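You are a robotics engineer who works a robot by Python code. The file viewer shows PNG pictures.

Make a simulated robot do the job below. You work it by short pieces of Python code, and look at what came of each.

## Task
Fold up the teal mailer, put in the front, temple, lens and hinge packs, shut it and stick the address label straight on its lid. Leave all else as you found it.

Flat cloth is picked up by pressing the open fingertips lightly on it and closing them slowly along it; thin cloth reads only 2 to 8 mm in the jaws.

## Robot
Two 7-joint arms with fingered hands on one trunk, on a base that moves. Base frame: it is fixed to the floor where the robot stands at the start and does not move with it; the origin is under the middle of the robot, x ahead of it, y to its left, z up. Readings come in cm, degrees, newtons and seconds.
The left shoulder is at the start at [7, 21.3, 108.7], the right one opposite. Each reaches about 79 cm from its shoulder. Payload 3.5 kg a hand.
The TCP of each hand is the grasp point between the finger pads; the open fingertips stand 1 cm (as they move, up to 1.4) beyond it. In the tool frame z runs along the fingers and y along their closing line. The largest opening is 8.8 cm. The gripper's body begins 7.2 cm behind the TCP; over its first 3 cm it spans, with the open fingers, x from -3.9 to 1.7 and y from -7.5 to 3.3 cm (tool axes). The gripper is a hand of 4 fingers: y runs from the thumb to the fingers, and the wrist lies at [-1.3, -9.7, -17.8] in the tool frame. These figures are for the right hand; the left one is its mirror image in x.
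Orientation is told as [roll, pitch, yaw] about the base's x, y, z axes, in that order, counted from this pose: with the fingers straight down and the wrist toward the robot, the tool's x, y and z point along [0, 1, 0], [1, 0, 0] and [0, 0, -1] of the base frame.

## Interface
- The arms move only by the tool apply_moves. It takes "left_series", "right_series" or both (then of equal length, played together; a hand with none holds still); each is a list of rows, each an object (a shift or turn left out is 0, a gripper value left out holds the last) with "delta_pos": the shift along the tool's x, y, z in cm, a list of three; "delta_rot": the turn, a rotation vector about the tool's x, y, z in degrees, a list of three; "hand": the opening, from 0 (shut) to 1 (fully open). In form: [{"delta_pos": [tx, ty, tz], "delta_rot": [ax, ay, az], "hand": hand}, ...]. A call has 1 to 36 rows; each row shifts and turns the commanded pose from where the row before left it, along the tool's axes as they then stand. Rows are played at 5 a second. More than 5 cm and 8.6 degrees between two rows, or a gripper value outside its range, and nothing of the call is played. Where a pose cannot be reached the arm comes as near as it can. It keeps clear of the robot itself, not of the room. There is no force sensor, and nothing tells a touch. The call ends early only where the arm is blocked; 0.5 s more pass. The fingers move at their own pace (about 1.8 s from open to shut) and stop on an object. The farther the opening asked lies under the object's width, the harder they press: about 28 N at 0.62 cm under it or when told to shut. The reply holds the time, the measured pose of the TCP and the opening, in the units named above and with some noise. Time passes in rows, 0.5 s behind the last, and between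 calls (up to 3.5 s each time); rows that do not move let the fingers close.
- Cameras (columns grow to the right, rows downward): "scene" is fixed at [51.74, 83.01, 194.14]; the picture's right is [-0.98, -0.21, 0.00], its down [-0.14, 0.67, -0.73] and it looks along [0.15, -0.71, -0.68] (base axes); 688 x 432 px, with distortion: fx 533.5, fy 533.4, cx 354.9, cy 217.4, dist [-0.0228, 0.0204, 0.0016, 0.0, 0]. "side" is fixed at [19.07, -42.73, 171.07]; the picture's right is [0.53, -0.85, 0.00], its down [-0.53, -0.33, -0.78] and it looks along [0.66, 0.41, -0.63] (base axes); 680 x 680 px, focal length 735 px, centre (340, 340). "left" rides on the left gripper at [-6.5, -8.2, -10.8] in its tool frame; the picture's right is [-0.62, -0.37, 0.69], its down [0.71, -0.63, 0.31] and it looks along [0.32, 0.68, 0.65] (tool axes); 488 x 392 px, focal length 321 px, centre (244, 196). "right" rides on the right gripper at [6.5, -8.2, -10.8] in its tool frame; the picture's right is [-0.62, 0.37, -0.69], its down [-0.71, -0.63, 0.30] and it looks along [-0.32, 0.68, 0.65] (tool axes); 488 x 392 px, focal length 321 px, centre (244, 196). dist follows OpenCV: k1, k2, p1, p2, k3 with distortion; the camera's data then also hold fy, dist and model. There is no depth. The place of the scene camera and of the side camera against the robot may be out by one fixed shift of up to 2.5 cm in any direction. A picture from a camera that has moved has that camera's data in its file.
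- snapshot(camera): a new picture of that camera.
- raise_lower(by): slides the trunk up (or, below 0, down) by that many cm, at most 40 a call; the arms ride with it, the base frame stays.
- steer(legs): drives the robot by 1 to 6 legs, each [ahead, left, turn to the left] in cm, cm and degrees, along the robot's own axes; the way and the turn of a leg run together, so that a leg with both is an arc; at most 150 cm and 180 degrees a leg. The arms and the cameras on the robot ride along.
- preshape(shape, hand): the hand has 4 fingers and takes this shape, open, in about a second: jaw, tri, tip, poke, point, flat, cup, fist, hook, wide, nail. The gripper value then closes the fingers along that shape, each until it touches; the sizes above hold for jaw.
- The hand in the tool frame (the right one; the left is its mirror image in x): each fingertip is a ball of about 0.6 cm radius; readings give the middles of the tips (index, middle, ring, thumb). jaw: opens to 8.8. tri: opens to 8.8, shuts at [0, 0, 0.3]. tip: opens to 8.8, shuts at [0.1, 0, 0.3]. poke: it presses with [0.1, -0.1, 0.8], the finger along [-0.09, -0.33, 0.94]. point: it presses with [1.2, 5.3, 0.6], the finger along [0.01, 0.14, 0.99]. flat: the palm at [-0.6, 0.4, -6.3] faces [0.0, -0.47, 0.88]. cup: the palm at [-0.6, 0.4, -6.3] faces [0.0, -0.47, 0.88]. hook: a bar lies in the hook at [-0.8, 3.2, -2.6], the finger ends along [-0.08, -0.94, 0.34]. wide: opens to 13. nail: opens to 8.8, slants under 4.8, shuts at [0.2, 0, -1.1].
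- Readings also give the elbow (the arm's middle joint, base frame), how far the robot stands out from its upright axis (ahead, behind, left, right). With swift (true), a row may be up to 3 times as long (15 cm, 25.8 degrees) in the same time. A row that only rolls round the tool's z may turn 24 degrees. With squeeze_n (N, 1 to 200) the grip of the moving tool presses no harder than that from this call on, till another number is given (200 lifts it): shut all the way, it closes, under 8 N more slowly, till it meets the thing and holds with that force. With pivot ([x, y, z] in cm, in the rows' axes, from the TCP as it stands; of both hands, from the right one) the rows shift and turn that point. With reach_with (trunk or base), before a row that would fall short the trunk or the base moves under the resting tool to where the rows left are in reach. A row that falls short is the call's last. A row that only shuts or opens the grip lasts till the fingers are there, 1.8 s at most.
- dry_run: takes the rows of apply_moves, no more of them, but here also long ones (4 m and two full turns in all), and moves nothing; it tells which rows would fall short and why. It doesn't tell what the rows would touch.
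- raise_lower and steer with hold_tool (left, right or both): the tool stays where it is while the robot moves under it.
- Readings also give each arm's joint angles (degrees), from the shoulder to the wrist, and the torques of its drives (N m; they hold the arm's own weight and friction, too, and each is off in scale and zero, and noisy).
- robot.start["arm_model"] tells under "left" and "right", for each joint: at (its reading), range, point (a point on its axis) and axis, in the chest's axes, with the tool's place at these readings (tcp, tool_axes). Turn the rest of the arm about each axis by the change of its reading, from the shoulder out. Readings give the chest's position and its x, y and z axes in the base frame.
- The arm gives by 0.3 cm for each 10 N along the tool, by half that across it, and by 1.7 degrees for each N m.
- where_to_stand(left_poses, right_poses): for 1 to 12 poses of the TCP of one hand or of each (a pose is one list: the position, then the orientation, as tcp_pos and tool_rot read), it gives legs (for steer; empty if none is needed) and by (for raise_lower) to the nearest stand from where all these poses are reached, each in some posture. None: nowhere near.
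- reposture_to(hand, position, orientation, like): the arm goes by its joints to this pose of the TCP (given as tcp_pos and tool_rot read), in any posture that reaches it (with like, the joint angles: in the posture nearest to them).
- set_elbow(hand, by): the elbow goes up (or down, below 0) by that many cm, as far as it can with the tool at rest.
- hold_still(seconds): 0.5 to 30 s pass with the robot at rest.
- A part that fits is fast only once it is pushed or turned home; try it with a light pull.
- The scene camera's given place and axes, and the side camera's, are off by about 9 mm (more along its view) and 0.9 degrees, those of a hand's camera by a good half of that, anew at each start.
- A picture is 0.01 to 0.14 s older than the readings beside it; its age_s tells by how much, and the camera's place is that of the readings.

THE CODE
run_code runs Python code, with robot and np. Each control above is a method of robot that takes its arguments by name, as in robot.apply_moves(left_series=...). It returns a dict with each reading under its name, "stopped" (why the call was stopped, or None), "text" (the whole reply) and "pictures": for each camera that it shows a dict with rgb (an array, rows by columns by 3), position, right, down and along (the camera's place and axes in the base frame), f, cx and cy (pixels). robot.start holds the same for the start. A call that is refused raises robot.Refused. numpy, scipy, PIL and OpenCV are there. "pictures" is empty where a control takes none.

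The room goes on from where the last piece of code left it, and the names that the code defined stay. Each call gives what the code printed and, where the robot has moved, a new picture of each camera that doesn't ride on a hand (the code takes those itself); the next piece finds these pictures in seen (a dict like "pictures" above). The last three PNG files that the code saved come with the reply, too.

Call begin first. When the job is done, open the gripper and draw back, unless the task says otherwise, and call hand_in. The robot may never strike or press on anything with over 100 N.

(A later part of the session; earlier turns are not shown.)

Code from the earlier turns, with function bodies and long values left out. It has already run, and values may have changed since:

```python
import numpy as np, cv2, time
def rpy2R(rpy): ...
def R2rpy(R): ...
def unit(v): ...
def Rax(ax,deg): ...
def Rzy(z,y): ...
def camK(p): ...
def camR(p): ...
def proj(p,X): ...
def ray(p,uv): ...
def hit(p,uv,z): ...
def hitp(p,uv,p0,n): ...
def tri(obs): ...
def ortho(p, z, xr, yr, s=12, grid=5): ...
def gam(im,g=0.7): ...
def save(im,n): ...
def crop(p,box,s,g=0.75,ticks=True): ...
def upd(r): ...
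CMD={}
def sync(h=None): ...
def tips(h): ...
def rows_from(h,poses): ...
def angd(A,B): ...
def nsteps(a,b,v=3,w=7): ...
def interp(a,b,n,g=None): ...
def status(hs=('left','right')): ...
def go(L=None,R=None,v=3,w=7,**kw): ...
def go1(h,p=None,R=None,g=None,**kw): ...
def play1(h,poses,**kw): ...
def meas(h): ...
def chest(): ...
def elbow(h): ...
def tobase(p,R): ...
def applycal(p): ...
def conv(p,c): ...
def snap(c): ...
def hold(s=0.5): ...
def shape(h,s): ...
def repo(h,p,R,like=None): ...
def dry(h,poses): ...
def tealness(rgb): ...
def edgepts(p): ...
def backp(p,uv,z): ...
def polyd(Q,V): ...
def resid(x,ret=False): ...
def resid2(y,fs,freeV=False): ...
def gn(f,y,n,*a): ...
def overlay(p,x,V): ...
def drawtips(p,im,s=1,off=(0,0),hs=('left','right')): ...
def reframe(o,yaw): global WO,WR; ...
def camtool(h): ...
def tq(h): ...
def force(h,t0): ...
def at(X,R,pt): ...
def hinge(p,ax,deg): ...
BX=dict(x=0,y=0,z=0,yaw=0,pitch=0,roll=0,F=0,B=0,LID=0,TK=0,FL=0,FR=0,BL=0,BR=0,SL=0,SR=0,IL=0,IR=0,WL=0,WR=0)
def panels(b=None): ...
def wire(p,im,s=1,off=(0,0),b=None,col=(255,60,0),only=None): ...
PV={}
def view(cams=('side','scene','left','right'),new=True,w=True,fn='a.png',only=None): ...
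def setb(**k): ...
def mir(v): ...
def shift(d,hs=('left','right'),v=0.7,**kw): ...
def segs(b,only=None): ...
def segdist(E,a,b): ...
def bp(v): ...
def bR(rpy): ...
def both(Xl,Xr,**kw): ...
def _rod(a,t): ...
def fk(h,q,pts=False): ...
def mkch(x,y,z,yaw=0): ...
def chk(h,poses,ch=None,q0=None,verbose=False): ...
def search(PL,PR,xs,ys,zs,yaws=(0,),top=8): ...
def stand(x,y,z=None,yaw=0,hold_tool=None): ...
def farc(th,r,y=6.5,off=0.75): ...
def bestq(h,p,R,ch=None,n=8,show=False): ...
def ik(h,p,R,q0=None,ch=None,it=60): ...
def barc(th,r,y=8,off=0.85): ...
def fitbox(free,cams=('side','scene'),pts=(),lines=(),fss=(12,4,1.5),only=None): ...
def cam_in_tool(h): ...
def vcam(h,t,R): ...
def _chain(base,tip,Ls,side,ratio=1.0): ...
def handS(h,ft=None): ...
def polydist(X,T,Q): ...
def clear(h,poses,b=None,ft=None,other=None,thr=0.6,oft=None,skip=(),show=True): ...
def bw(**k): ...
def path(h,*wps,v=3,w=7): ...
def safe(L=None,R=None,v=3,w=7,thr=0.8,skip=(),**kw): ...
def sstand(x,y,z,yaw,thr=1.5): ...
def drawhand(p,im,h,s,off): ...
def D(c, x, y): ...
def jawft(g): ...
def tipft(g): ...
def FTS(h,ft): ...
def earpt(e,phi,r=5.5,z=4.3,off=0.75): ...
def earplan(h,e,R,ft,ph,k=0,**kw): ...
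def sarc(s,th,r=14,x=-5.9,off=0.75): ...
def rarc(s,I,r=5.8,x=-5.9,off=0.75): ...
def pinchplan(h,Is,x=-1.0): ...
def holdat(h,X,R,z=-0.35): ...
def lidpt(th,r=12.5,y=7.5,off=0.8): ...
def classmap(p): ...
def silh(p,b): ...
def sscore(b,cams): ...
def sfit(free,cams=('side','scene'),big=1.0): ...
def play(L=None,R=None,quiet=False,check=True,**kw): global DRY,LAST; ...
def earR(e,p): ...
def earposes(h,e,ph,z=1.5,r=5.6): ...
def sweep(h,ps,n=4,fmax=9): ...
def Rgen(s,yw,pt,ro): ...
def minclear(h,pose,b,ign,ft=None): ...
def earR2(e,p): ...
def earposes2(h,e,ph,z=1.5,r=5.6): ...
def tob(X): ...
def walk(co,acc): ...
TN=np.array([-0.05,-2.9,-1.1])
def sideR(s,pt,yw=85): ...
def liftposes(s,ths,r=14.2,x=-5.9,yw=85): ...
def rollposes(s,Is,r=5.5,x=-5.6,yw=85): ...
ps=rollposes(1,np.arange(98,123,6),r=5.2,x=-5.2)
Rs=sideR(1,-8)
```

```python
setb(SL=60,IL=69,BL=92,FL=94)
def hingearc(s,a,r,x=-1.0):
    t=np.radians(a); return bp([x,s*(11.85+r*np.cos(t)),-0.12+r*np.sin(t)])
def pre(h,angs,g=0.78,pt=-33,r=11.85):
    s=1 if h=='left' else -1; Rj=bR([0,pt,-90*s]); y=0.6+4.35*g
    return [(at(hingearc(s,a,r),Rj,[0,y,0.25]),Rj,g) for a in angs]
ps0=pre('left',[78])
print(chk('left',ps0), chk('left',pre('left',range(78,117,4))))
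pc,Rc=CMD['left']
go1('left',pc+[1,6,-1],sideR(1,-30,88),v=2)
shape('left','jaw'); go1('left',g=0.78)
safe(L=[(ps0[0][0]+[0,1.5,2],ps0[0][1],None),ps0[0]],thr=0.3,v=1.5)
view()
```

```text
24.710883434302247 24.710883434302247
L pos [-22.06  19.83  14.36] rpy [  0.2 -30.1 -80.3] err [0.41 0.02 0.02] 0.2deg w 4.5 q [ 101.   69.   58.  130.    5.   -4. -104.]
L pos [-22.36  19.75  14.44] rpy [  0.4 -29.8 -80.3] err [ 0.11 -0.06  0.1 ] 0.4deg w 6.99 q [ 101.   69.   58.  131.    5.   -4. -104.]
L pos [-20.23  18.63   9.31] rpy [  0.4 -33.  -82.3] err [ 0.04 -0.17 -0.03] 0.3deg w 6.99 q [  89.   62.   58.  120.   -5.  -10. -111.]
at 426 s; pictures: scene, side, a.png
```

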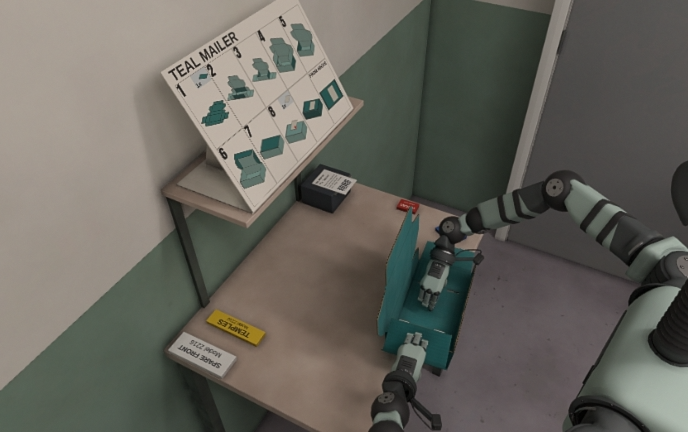

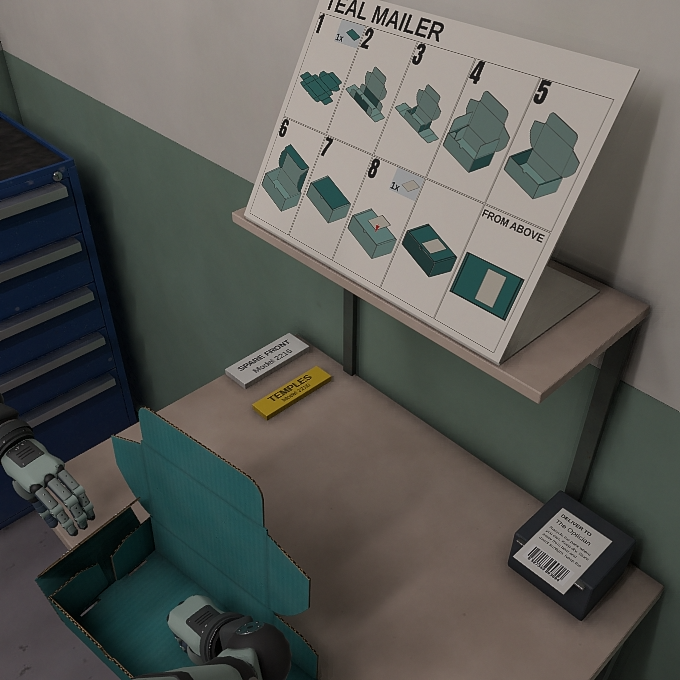

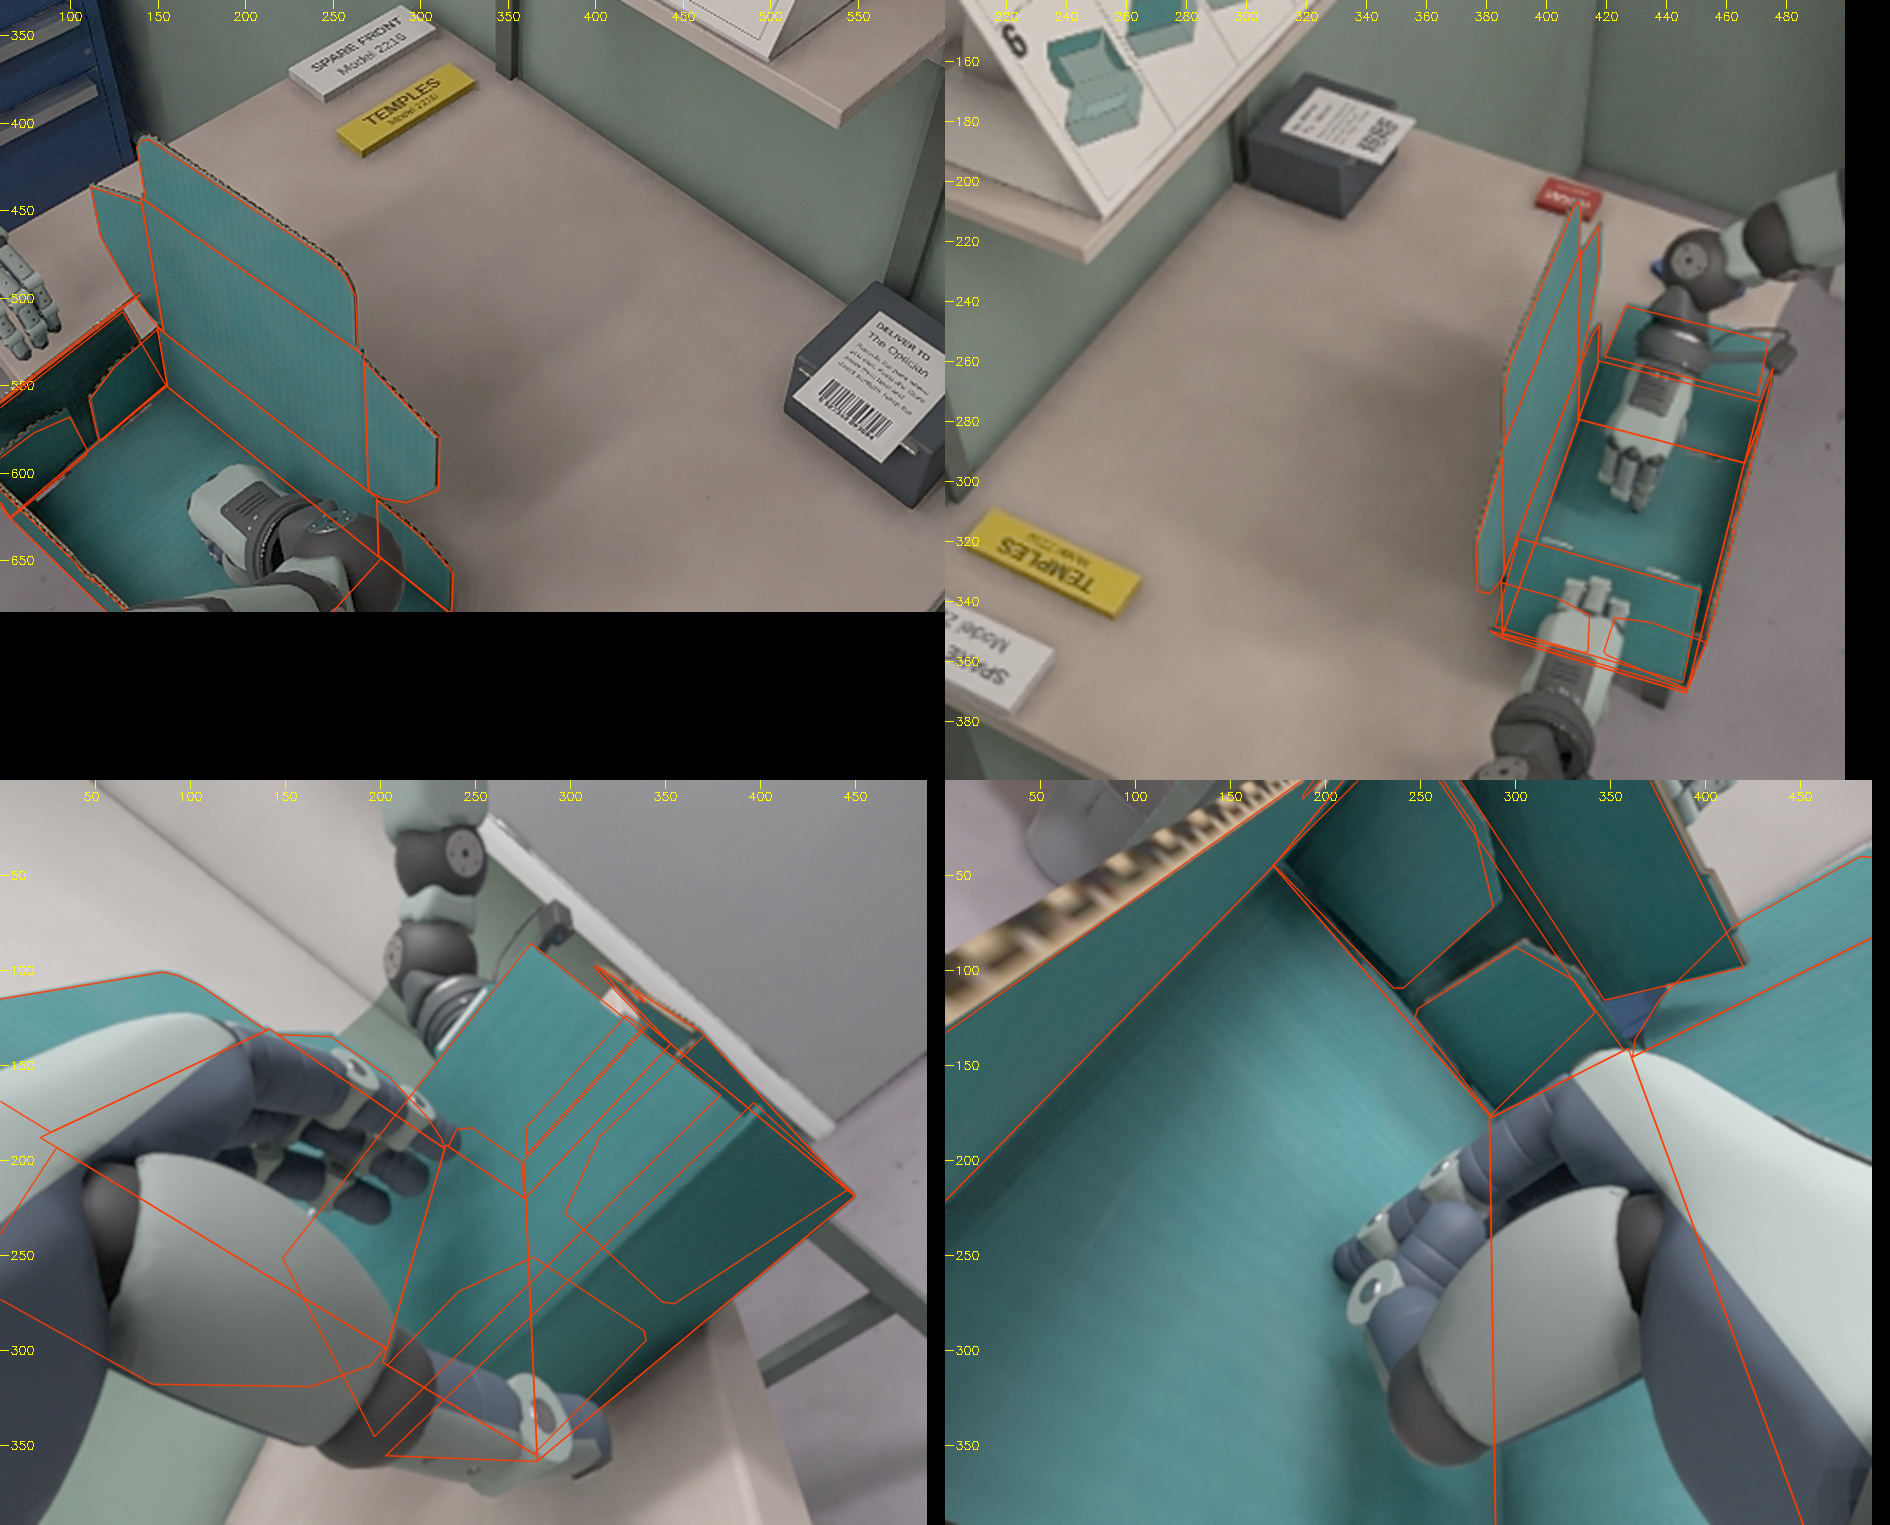

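```python
def quant(ps,g0):
    out=[]; gl=g0
    for p_,R_,g_ in ps:
        if abs(g_-gl)>=0.04: gl=g_
        out.append((p_,R_,gl))
    return out
sweep('left',pre('left',range(82,115,4)))
ps,fts=pinchplan('left',[72,78,84,90,96,102,108,114,120])
ps=quant(ps,0.78); print([round(q[2],2) for q in ps])
play1('left',path('left',ps[0],v=1),quiet=True)
sweep('left',ps[1:])
setb(SL=90,IL=120); view()
```

```text
4 err [ 0.01 -0.09  0.08] 0.3 F [-0.77  1.05  0.26] | 8 err [-0.02 -0.11 -0.02] 0.3 F [-0.43 -0.29 -2.22] | 12 err [ 0.01 -0.11  0.02] 0.3 F [-1.21  2.26 -0.52] | 
[0.78, 0.78, 0.78, 0.72, 0.72, 0.72, 0.67, 0.67, 0.61]
4 err [ 0.19  0.59 -0.34] 0.7 F [-4.79 15.46  4.62] | 8 err [ 0.15 -0.09 -0.06] 0.3 F [-2.77  1.63  3.66] |
at 434 s; pictures: scene, side, a.png
```

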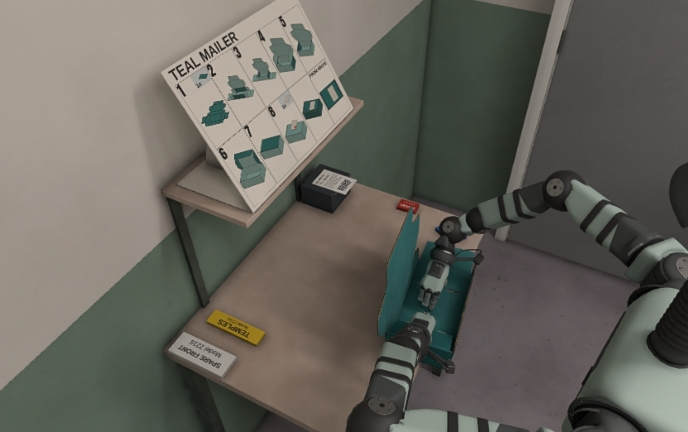

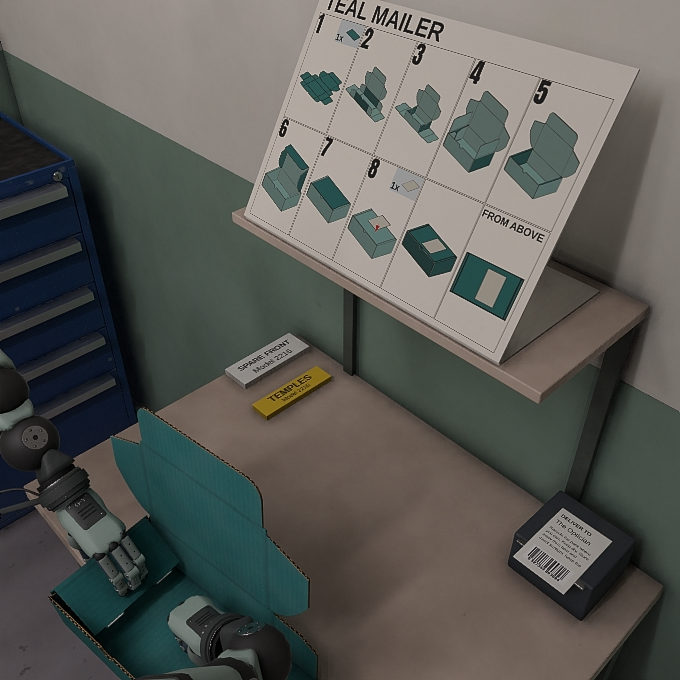

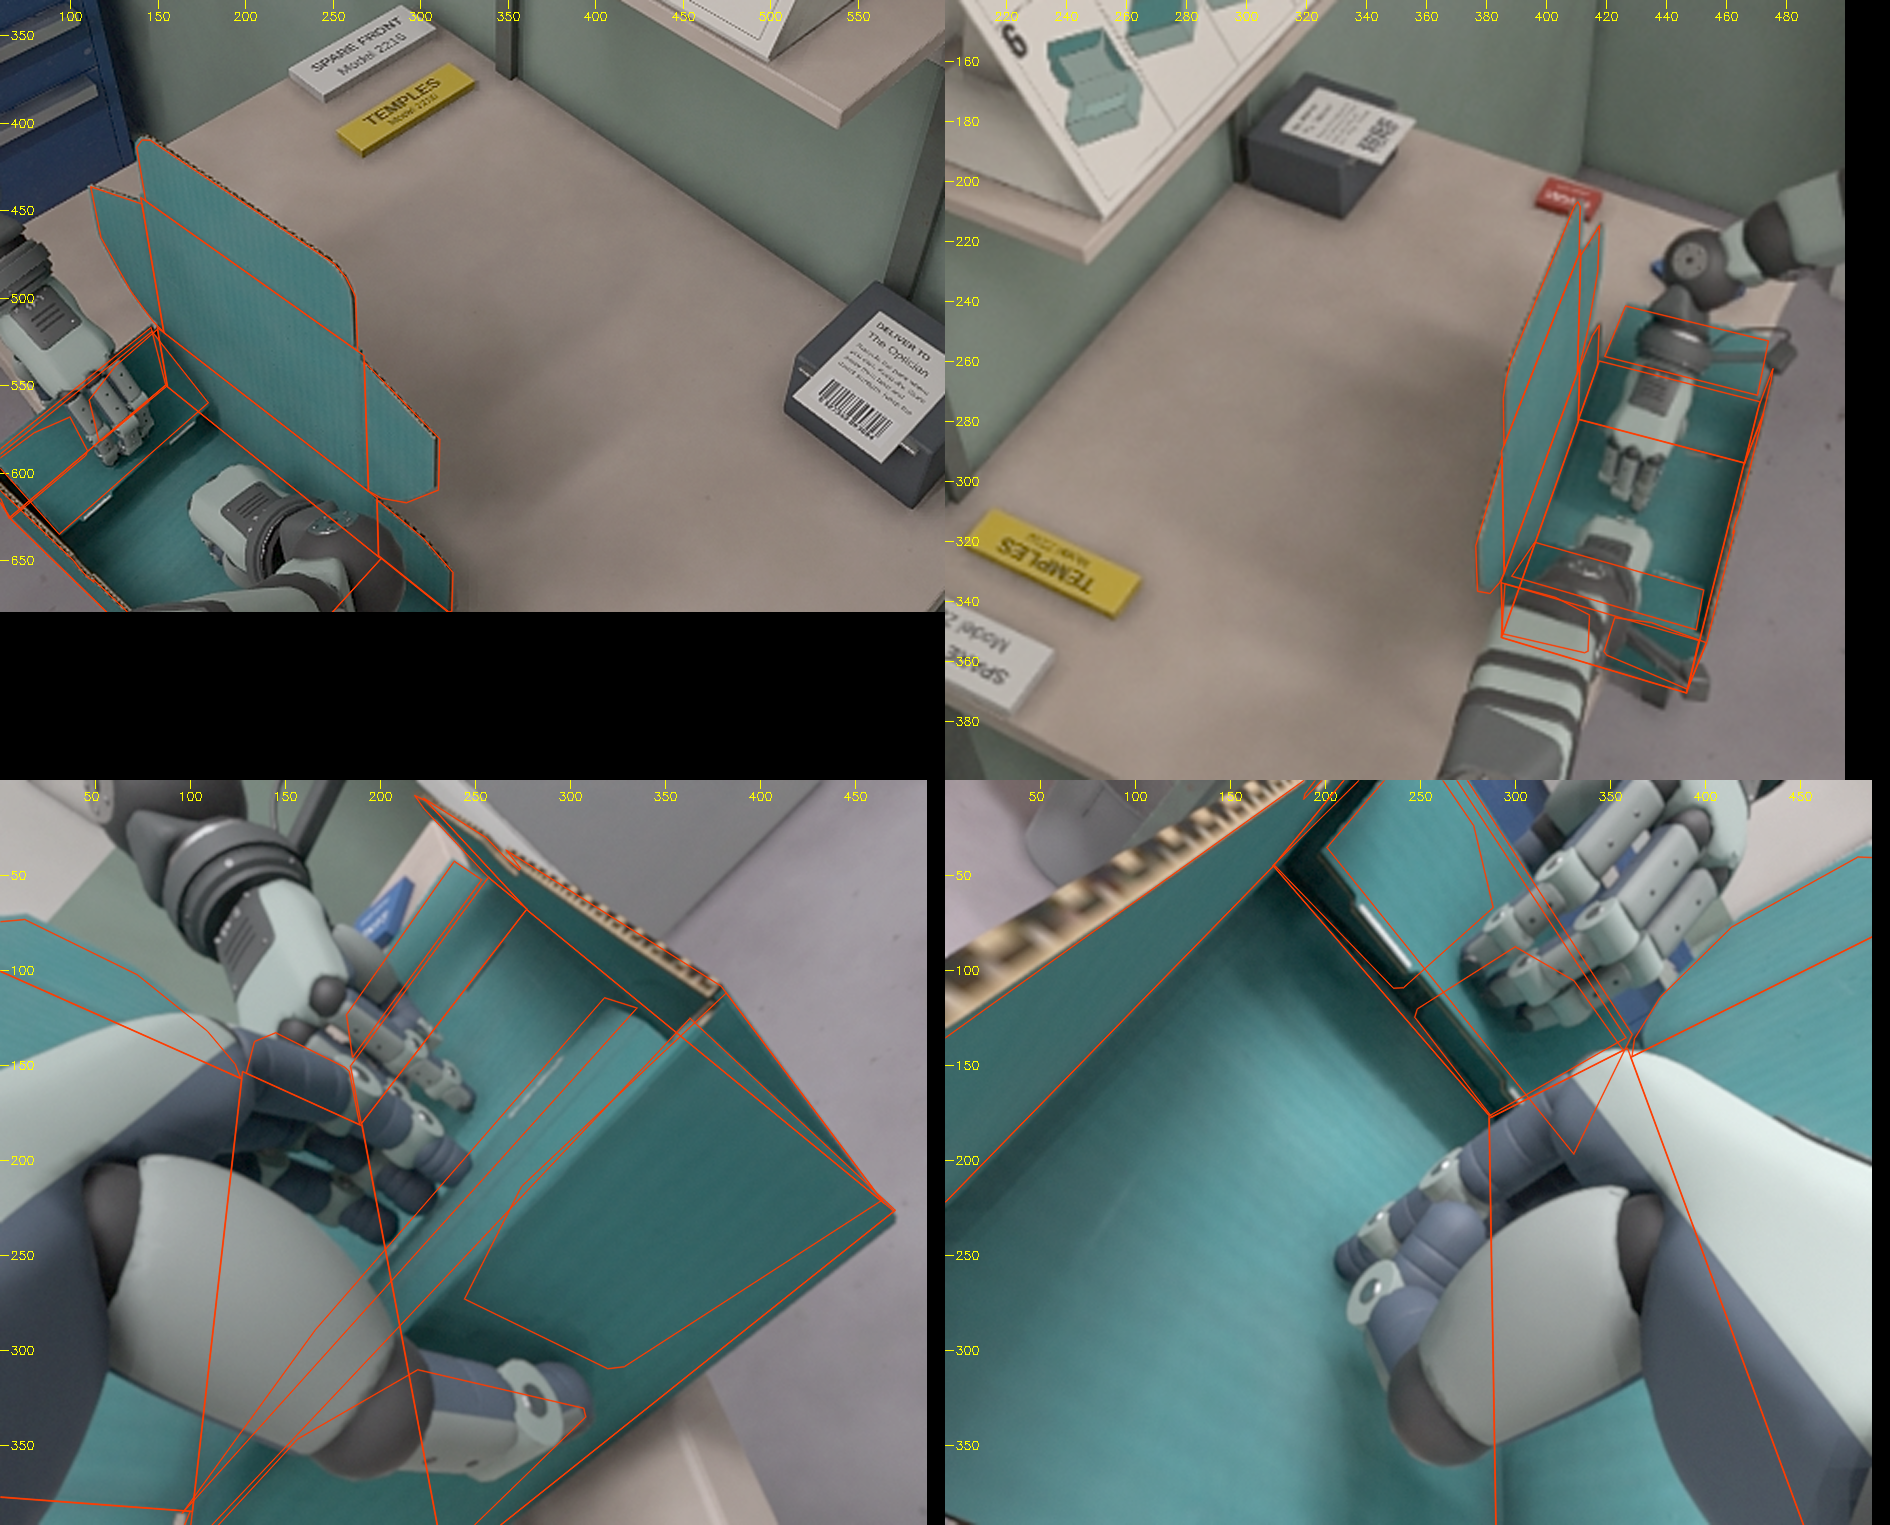

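```python
sfit(['x','y','yaw','B','F'],big=0.25)
def pinch2(h,Is,x=-1.0,ty=12.9):
    s=1 if h=='left' else -1; out=[]
    for I in Is:
        be=np.interp(I,[0,60,90,135,180],[-40,-35,-25,-3,0]); r=np.interp(I,[90,135,180],[5.5,5.4,4.5])
        F=rarc(s,I,r,x,0.75); T0=bp([x,s*ty,0]); R=bR([0,be,-90*s]); u=Rax([0,0,1],BX['yaw'])@[0,s,0]
        sep=((T0-F)@u)/np.cos(np.radians(be)); g=float(np.clip(((sep-0.07)/2-0.6)/4.35,0,1)) if I>=90 else 0.82
        out.append((at(F,R,[0,0.6+4.35*g,0.25]),R,g))
    return out
ps=quant(pinch2('left',[126,132,138,144,150,155,160,165]),0.61); print([round(q[2],2) for q in ps])
sweep('left',ps,n=2)
setb(SL=90,IL=165); status(); view()
```

```text
{'x': -16.89, 'y': 1.44, 'yaw': 7.69, 'B': 87.05, 'F': 89.5}
[0.61, 0.57, 0.53, 0.47, 0.42, 0.37, 0.33, 0.28]
2 err [0.16 0.04 0.14] 0.1 F [ 0.    0.   -0.34] | 4 err [ 0.06  0.   -0.01] 0.3 F [-2.28  2.12  1.5 ] | 6 err [ 0.18 -0.   -0.03] 0.1 F [-0.59 -2.33 -1.72] | 8 err [ 0.06 -0.08  0.06] 0.3 F [ 0.14 -2.08 -0.33] | 
L pos [-19.3   12.14   3.04] rpy [  0.1  -1.2 -82.5] err [ 0.06 -0.08  0.06] 0.3deg w 2.34 q [100.  30.  57. 108.  22.   3. -86.]
R pos [-16.    -2.51   0.73] rpy [ -0.4 -14.4  89.8] err [ 0.17 -0.14  0.98] 0.6deg w 0.03 q [  96.   27.   31.   69.  -18.  -53. -104.]
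at 438 s; pictures: scene, side, a.png
```

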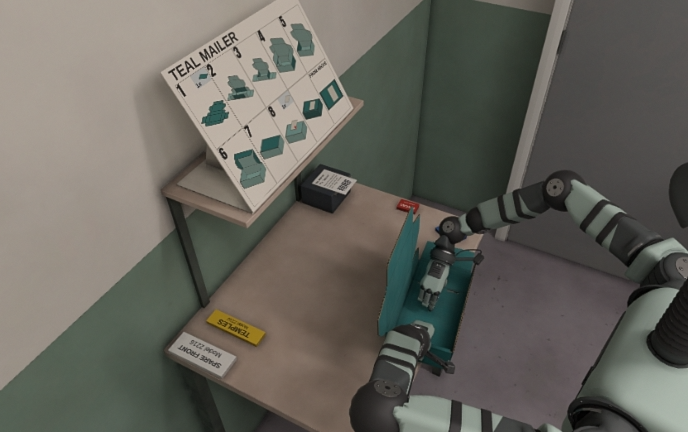

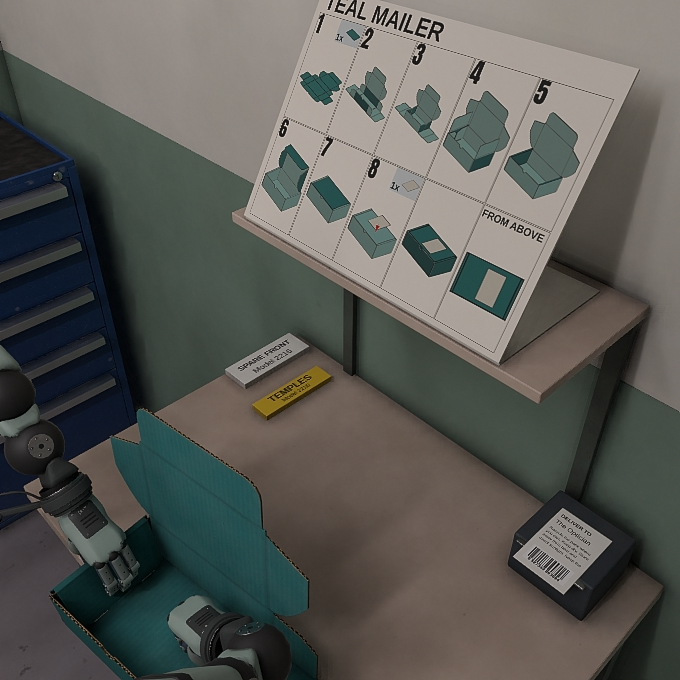

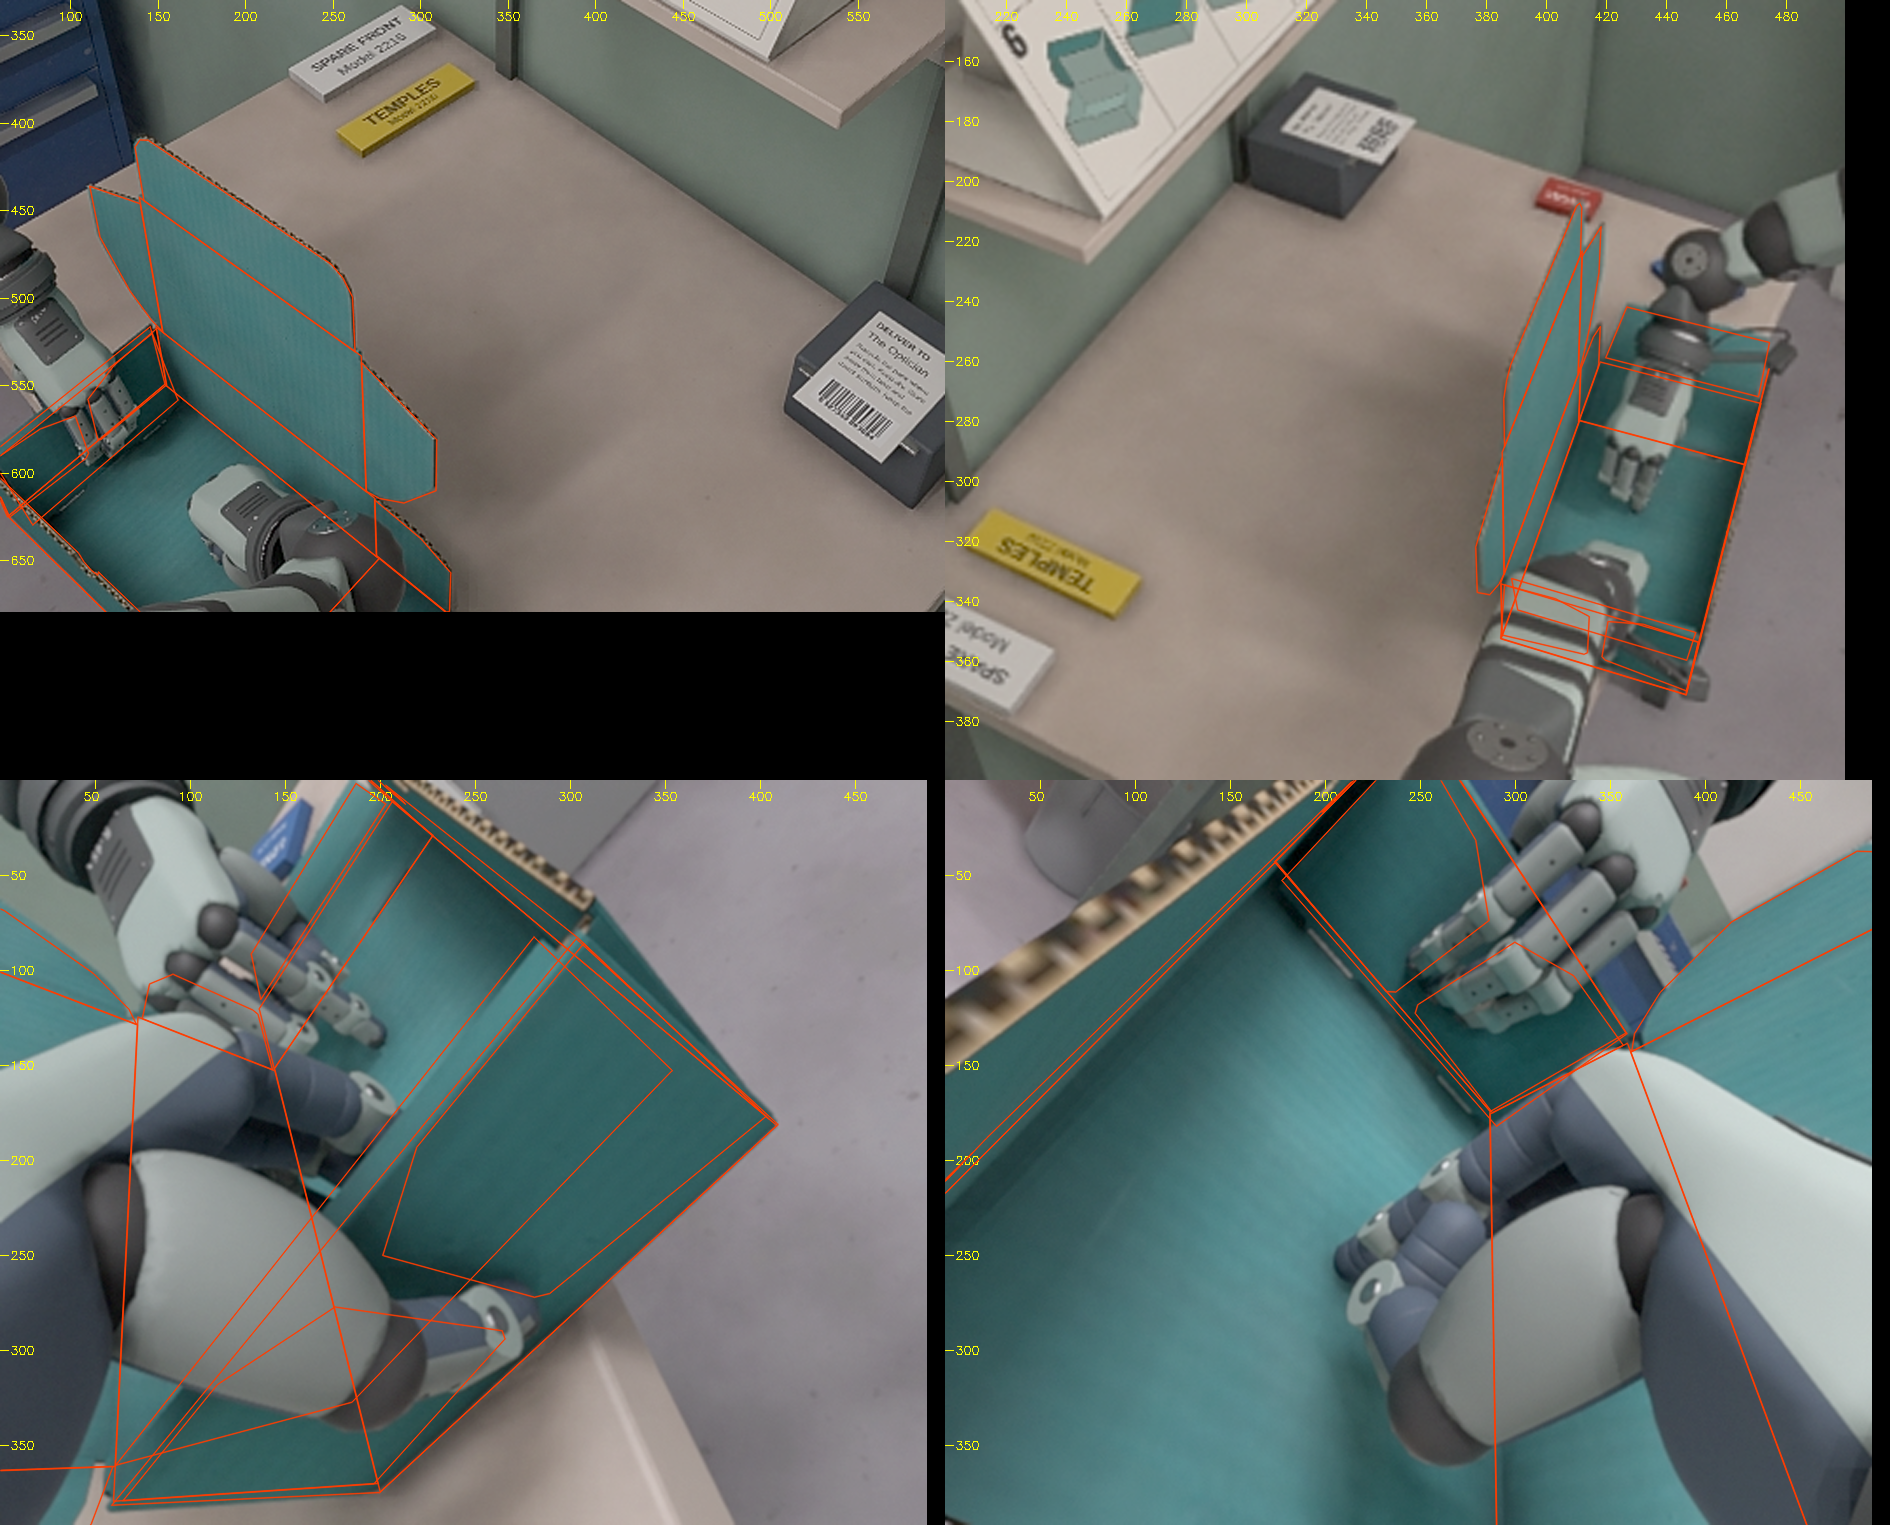

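```python
setb(F=85)
ps=quant(pinch2('left',[169,173,177],ty=12.8),0.28); print([round(q[2],2) for q in ps])
sweep('left',ps,n=1)
Rj=bR([0,0,-90])
go1('left',at(bp([-1,11.55,2.6]),Rj,[0,0,0.25]),Rj,0.0,v=0.3,squeeze_n=15)
hold(0.6)
setb(SL=90,IL=180); status(); view()
```

```text
[0.23, 0.23, 0.16]
1 err [ 0.06 -0.17  0.16] 0.3 F [ 2.23 -4.18 -0.61] | 2 err [ 0.13 -0.27  0.18] 0.6 F [ 4.05 -5.37 -0.3 ] | 3 err [ 0.2  -0.12  0.06] 0.4 F [ 3.93 -0.82  1.23] | 
L pos [-19.28  12.87   2.72] rpy [  0.2   0.2 -82.5] err [0.14 0.12 0.04] 0.3deg w 1.47 q [100.  29.  56. 108.  24.   3. -86.]
L pos [-19.27  12.87   2.72] rpy [  0.2   0.2 -82.5] err [0.15 0.12 0.04] 0.3deg w 1.47 q [100.  29.  56. 108.  24.   3. -86.]
R pos [-16.06  -2.34   0.75] rpy [ -0.6 -14.5  89.9] err [0.11 0.03 1.  ] 0.8deg w 0.03 q [  96.   27.   31.   69.  -18.  -53. -104.]
at 441 s; pictures: scene, side, a.png
```

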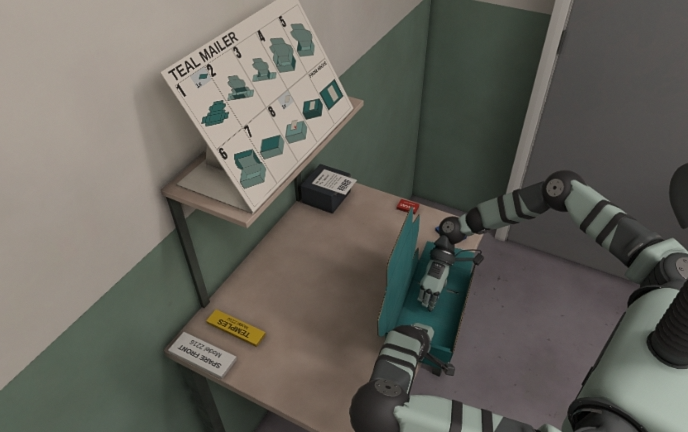

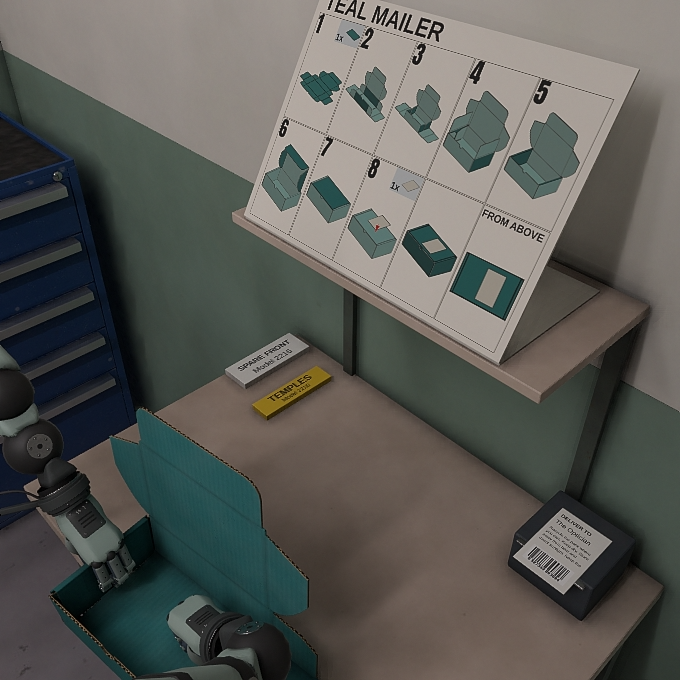

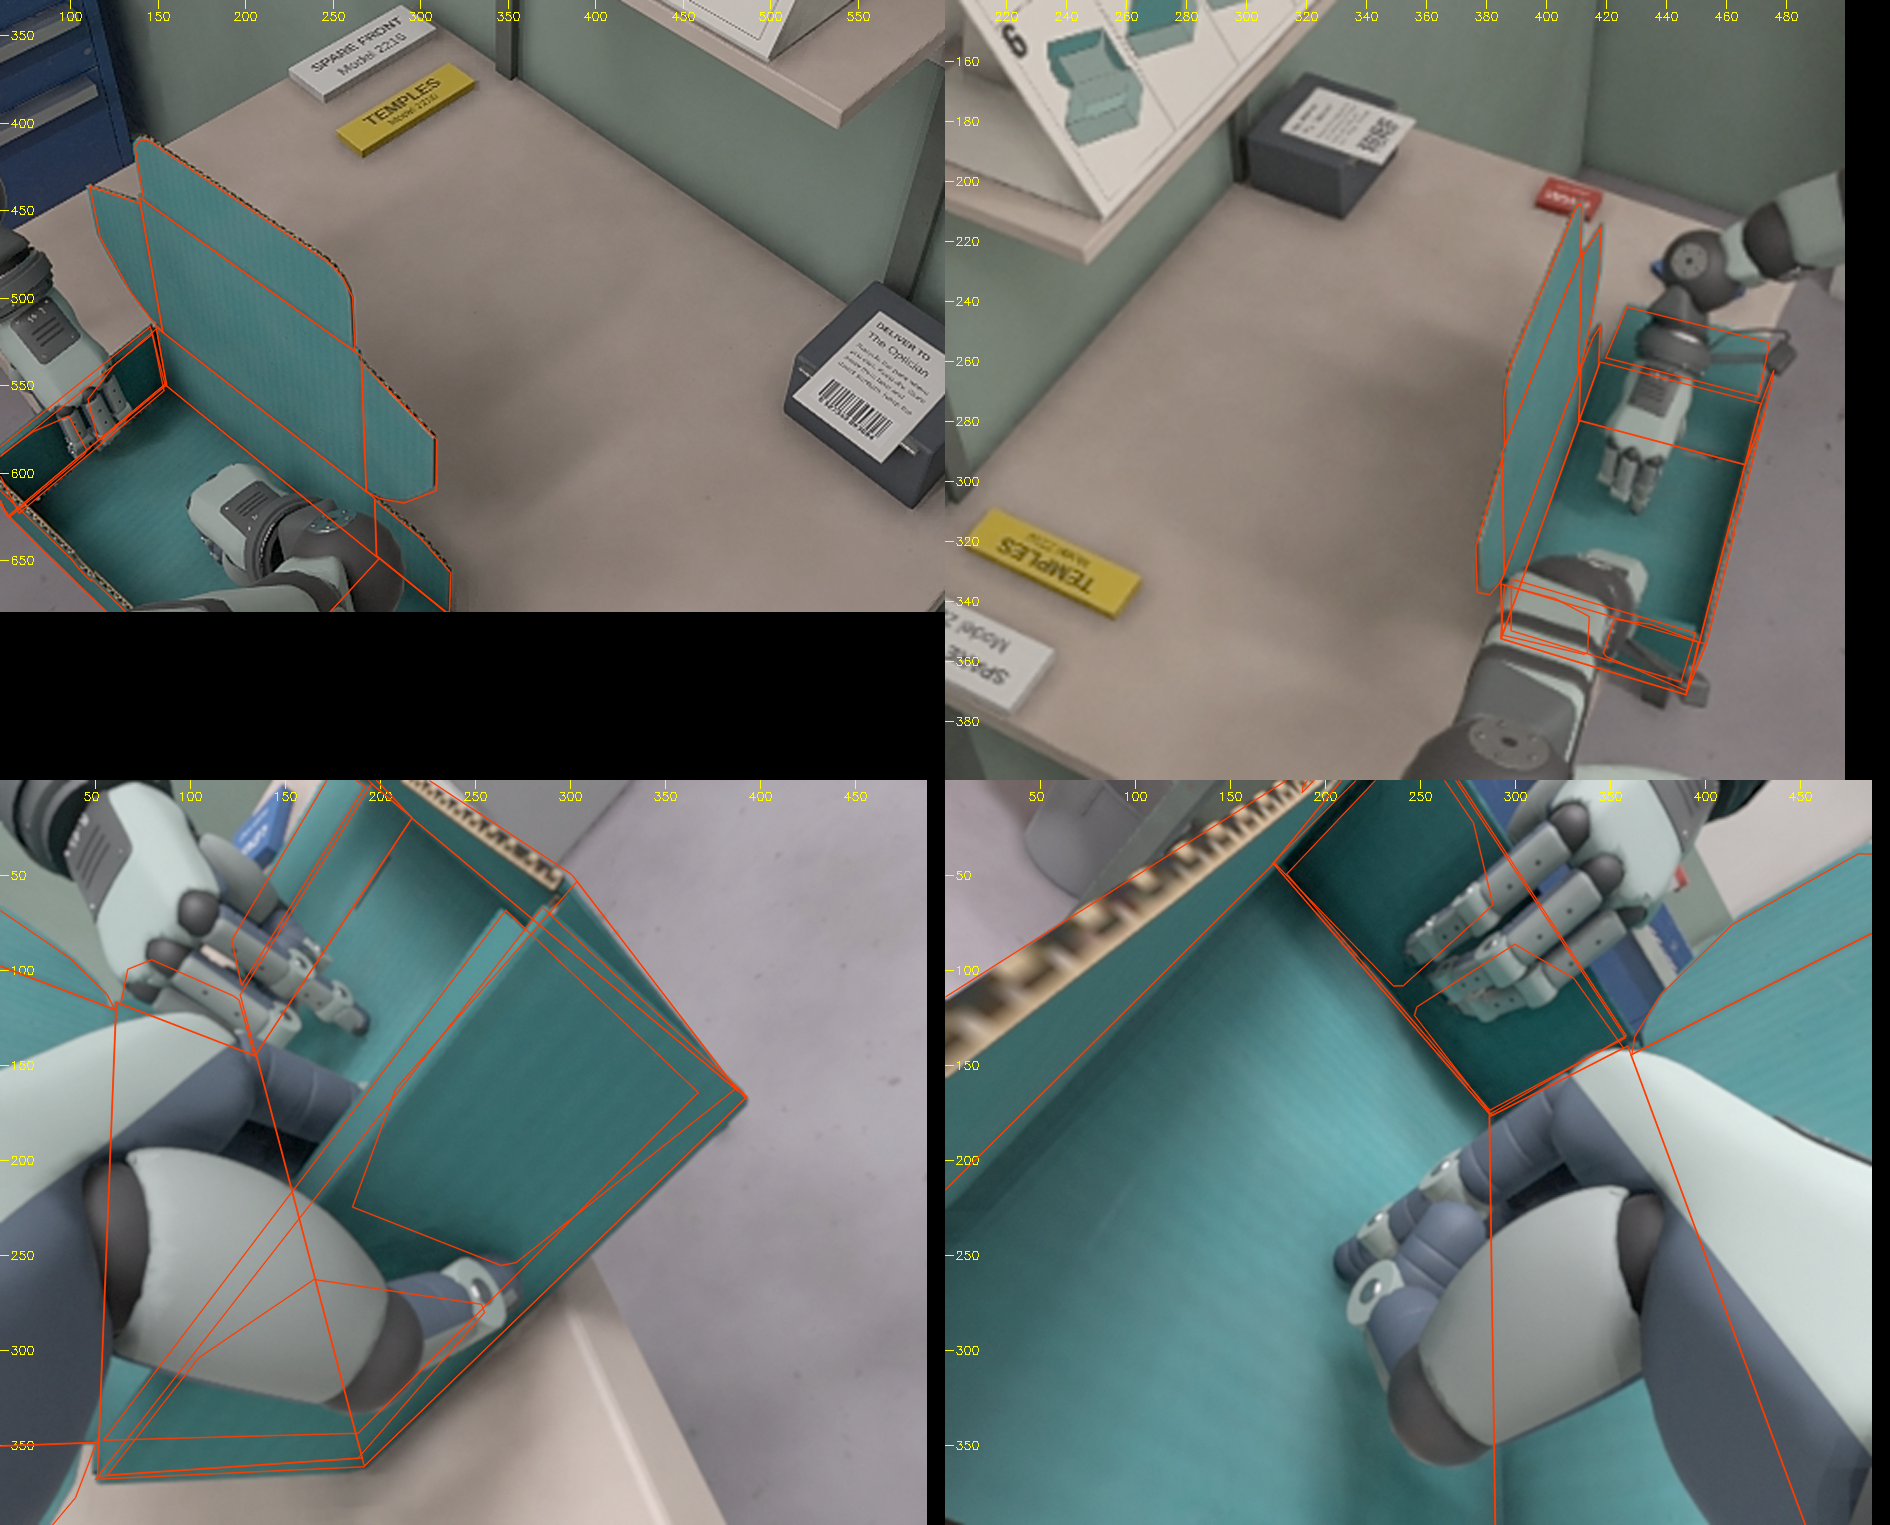

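```python
print((tips('left')-meas('left')[0])@meas('left')[1]); print(np.array([tob(t) for t in tips('left')]))
im1=crop(PV['right'],(150,10,330,200),5)
go1('left',g=0.5); hold(1.0)
view()
im2=crop(PV['right'],(150,10,330,200),5)
save(np.hstack([np.array(im1),np.array(im2)]),'b.png')
```

```text
[[-0.53  1.06  0.2 ]
 [ 0.88  1.13  0.09]
 [ 2.25  1.2  -0.05]
 [-0.06 -0.6  -0.03]]
[[-1.37 10.59  2.51]
 [ 0.04 10.52  2.63]
 [ 1.41 10.44  2.77]
 [-0.89 12.25  2.75]]
L pos [-19.38  12.69   2.49] rpy [  0.2   0.2 -82.5] err [ 0.05 -0.06 -0.19] 0.3deg w 4.21 q [100.  29.  56. 108.  23.   3. -86.]
at 444 s; pictures: scene, side, a.png, b.png
```

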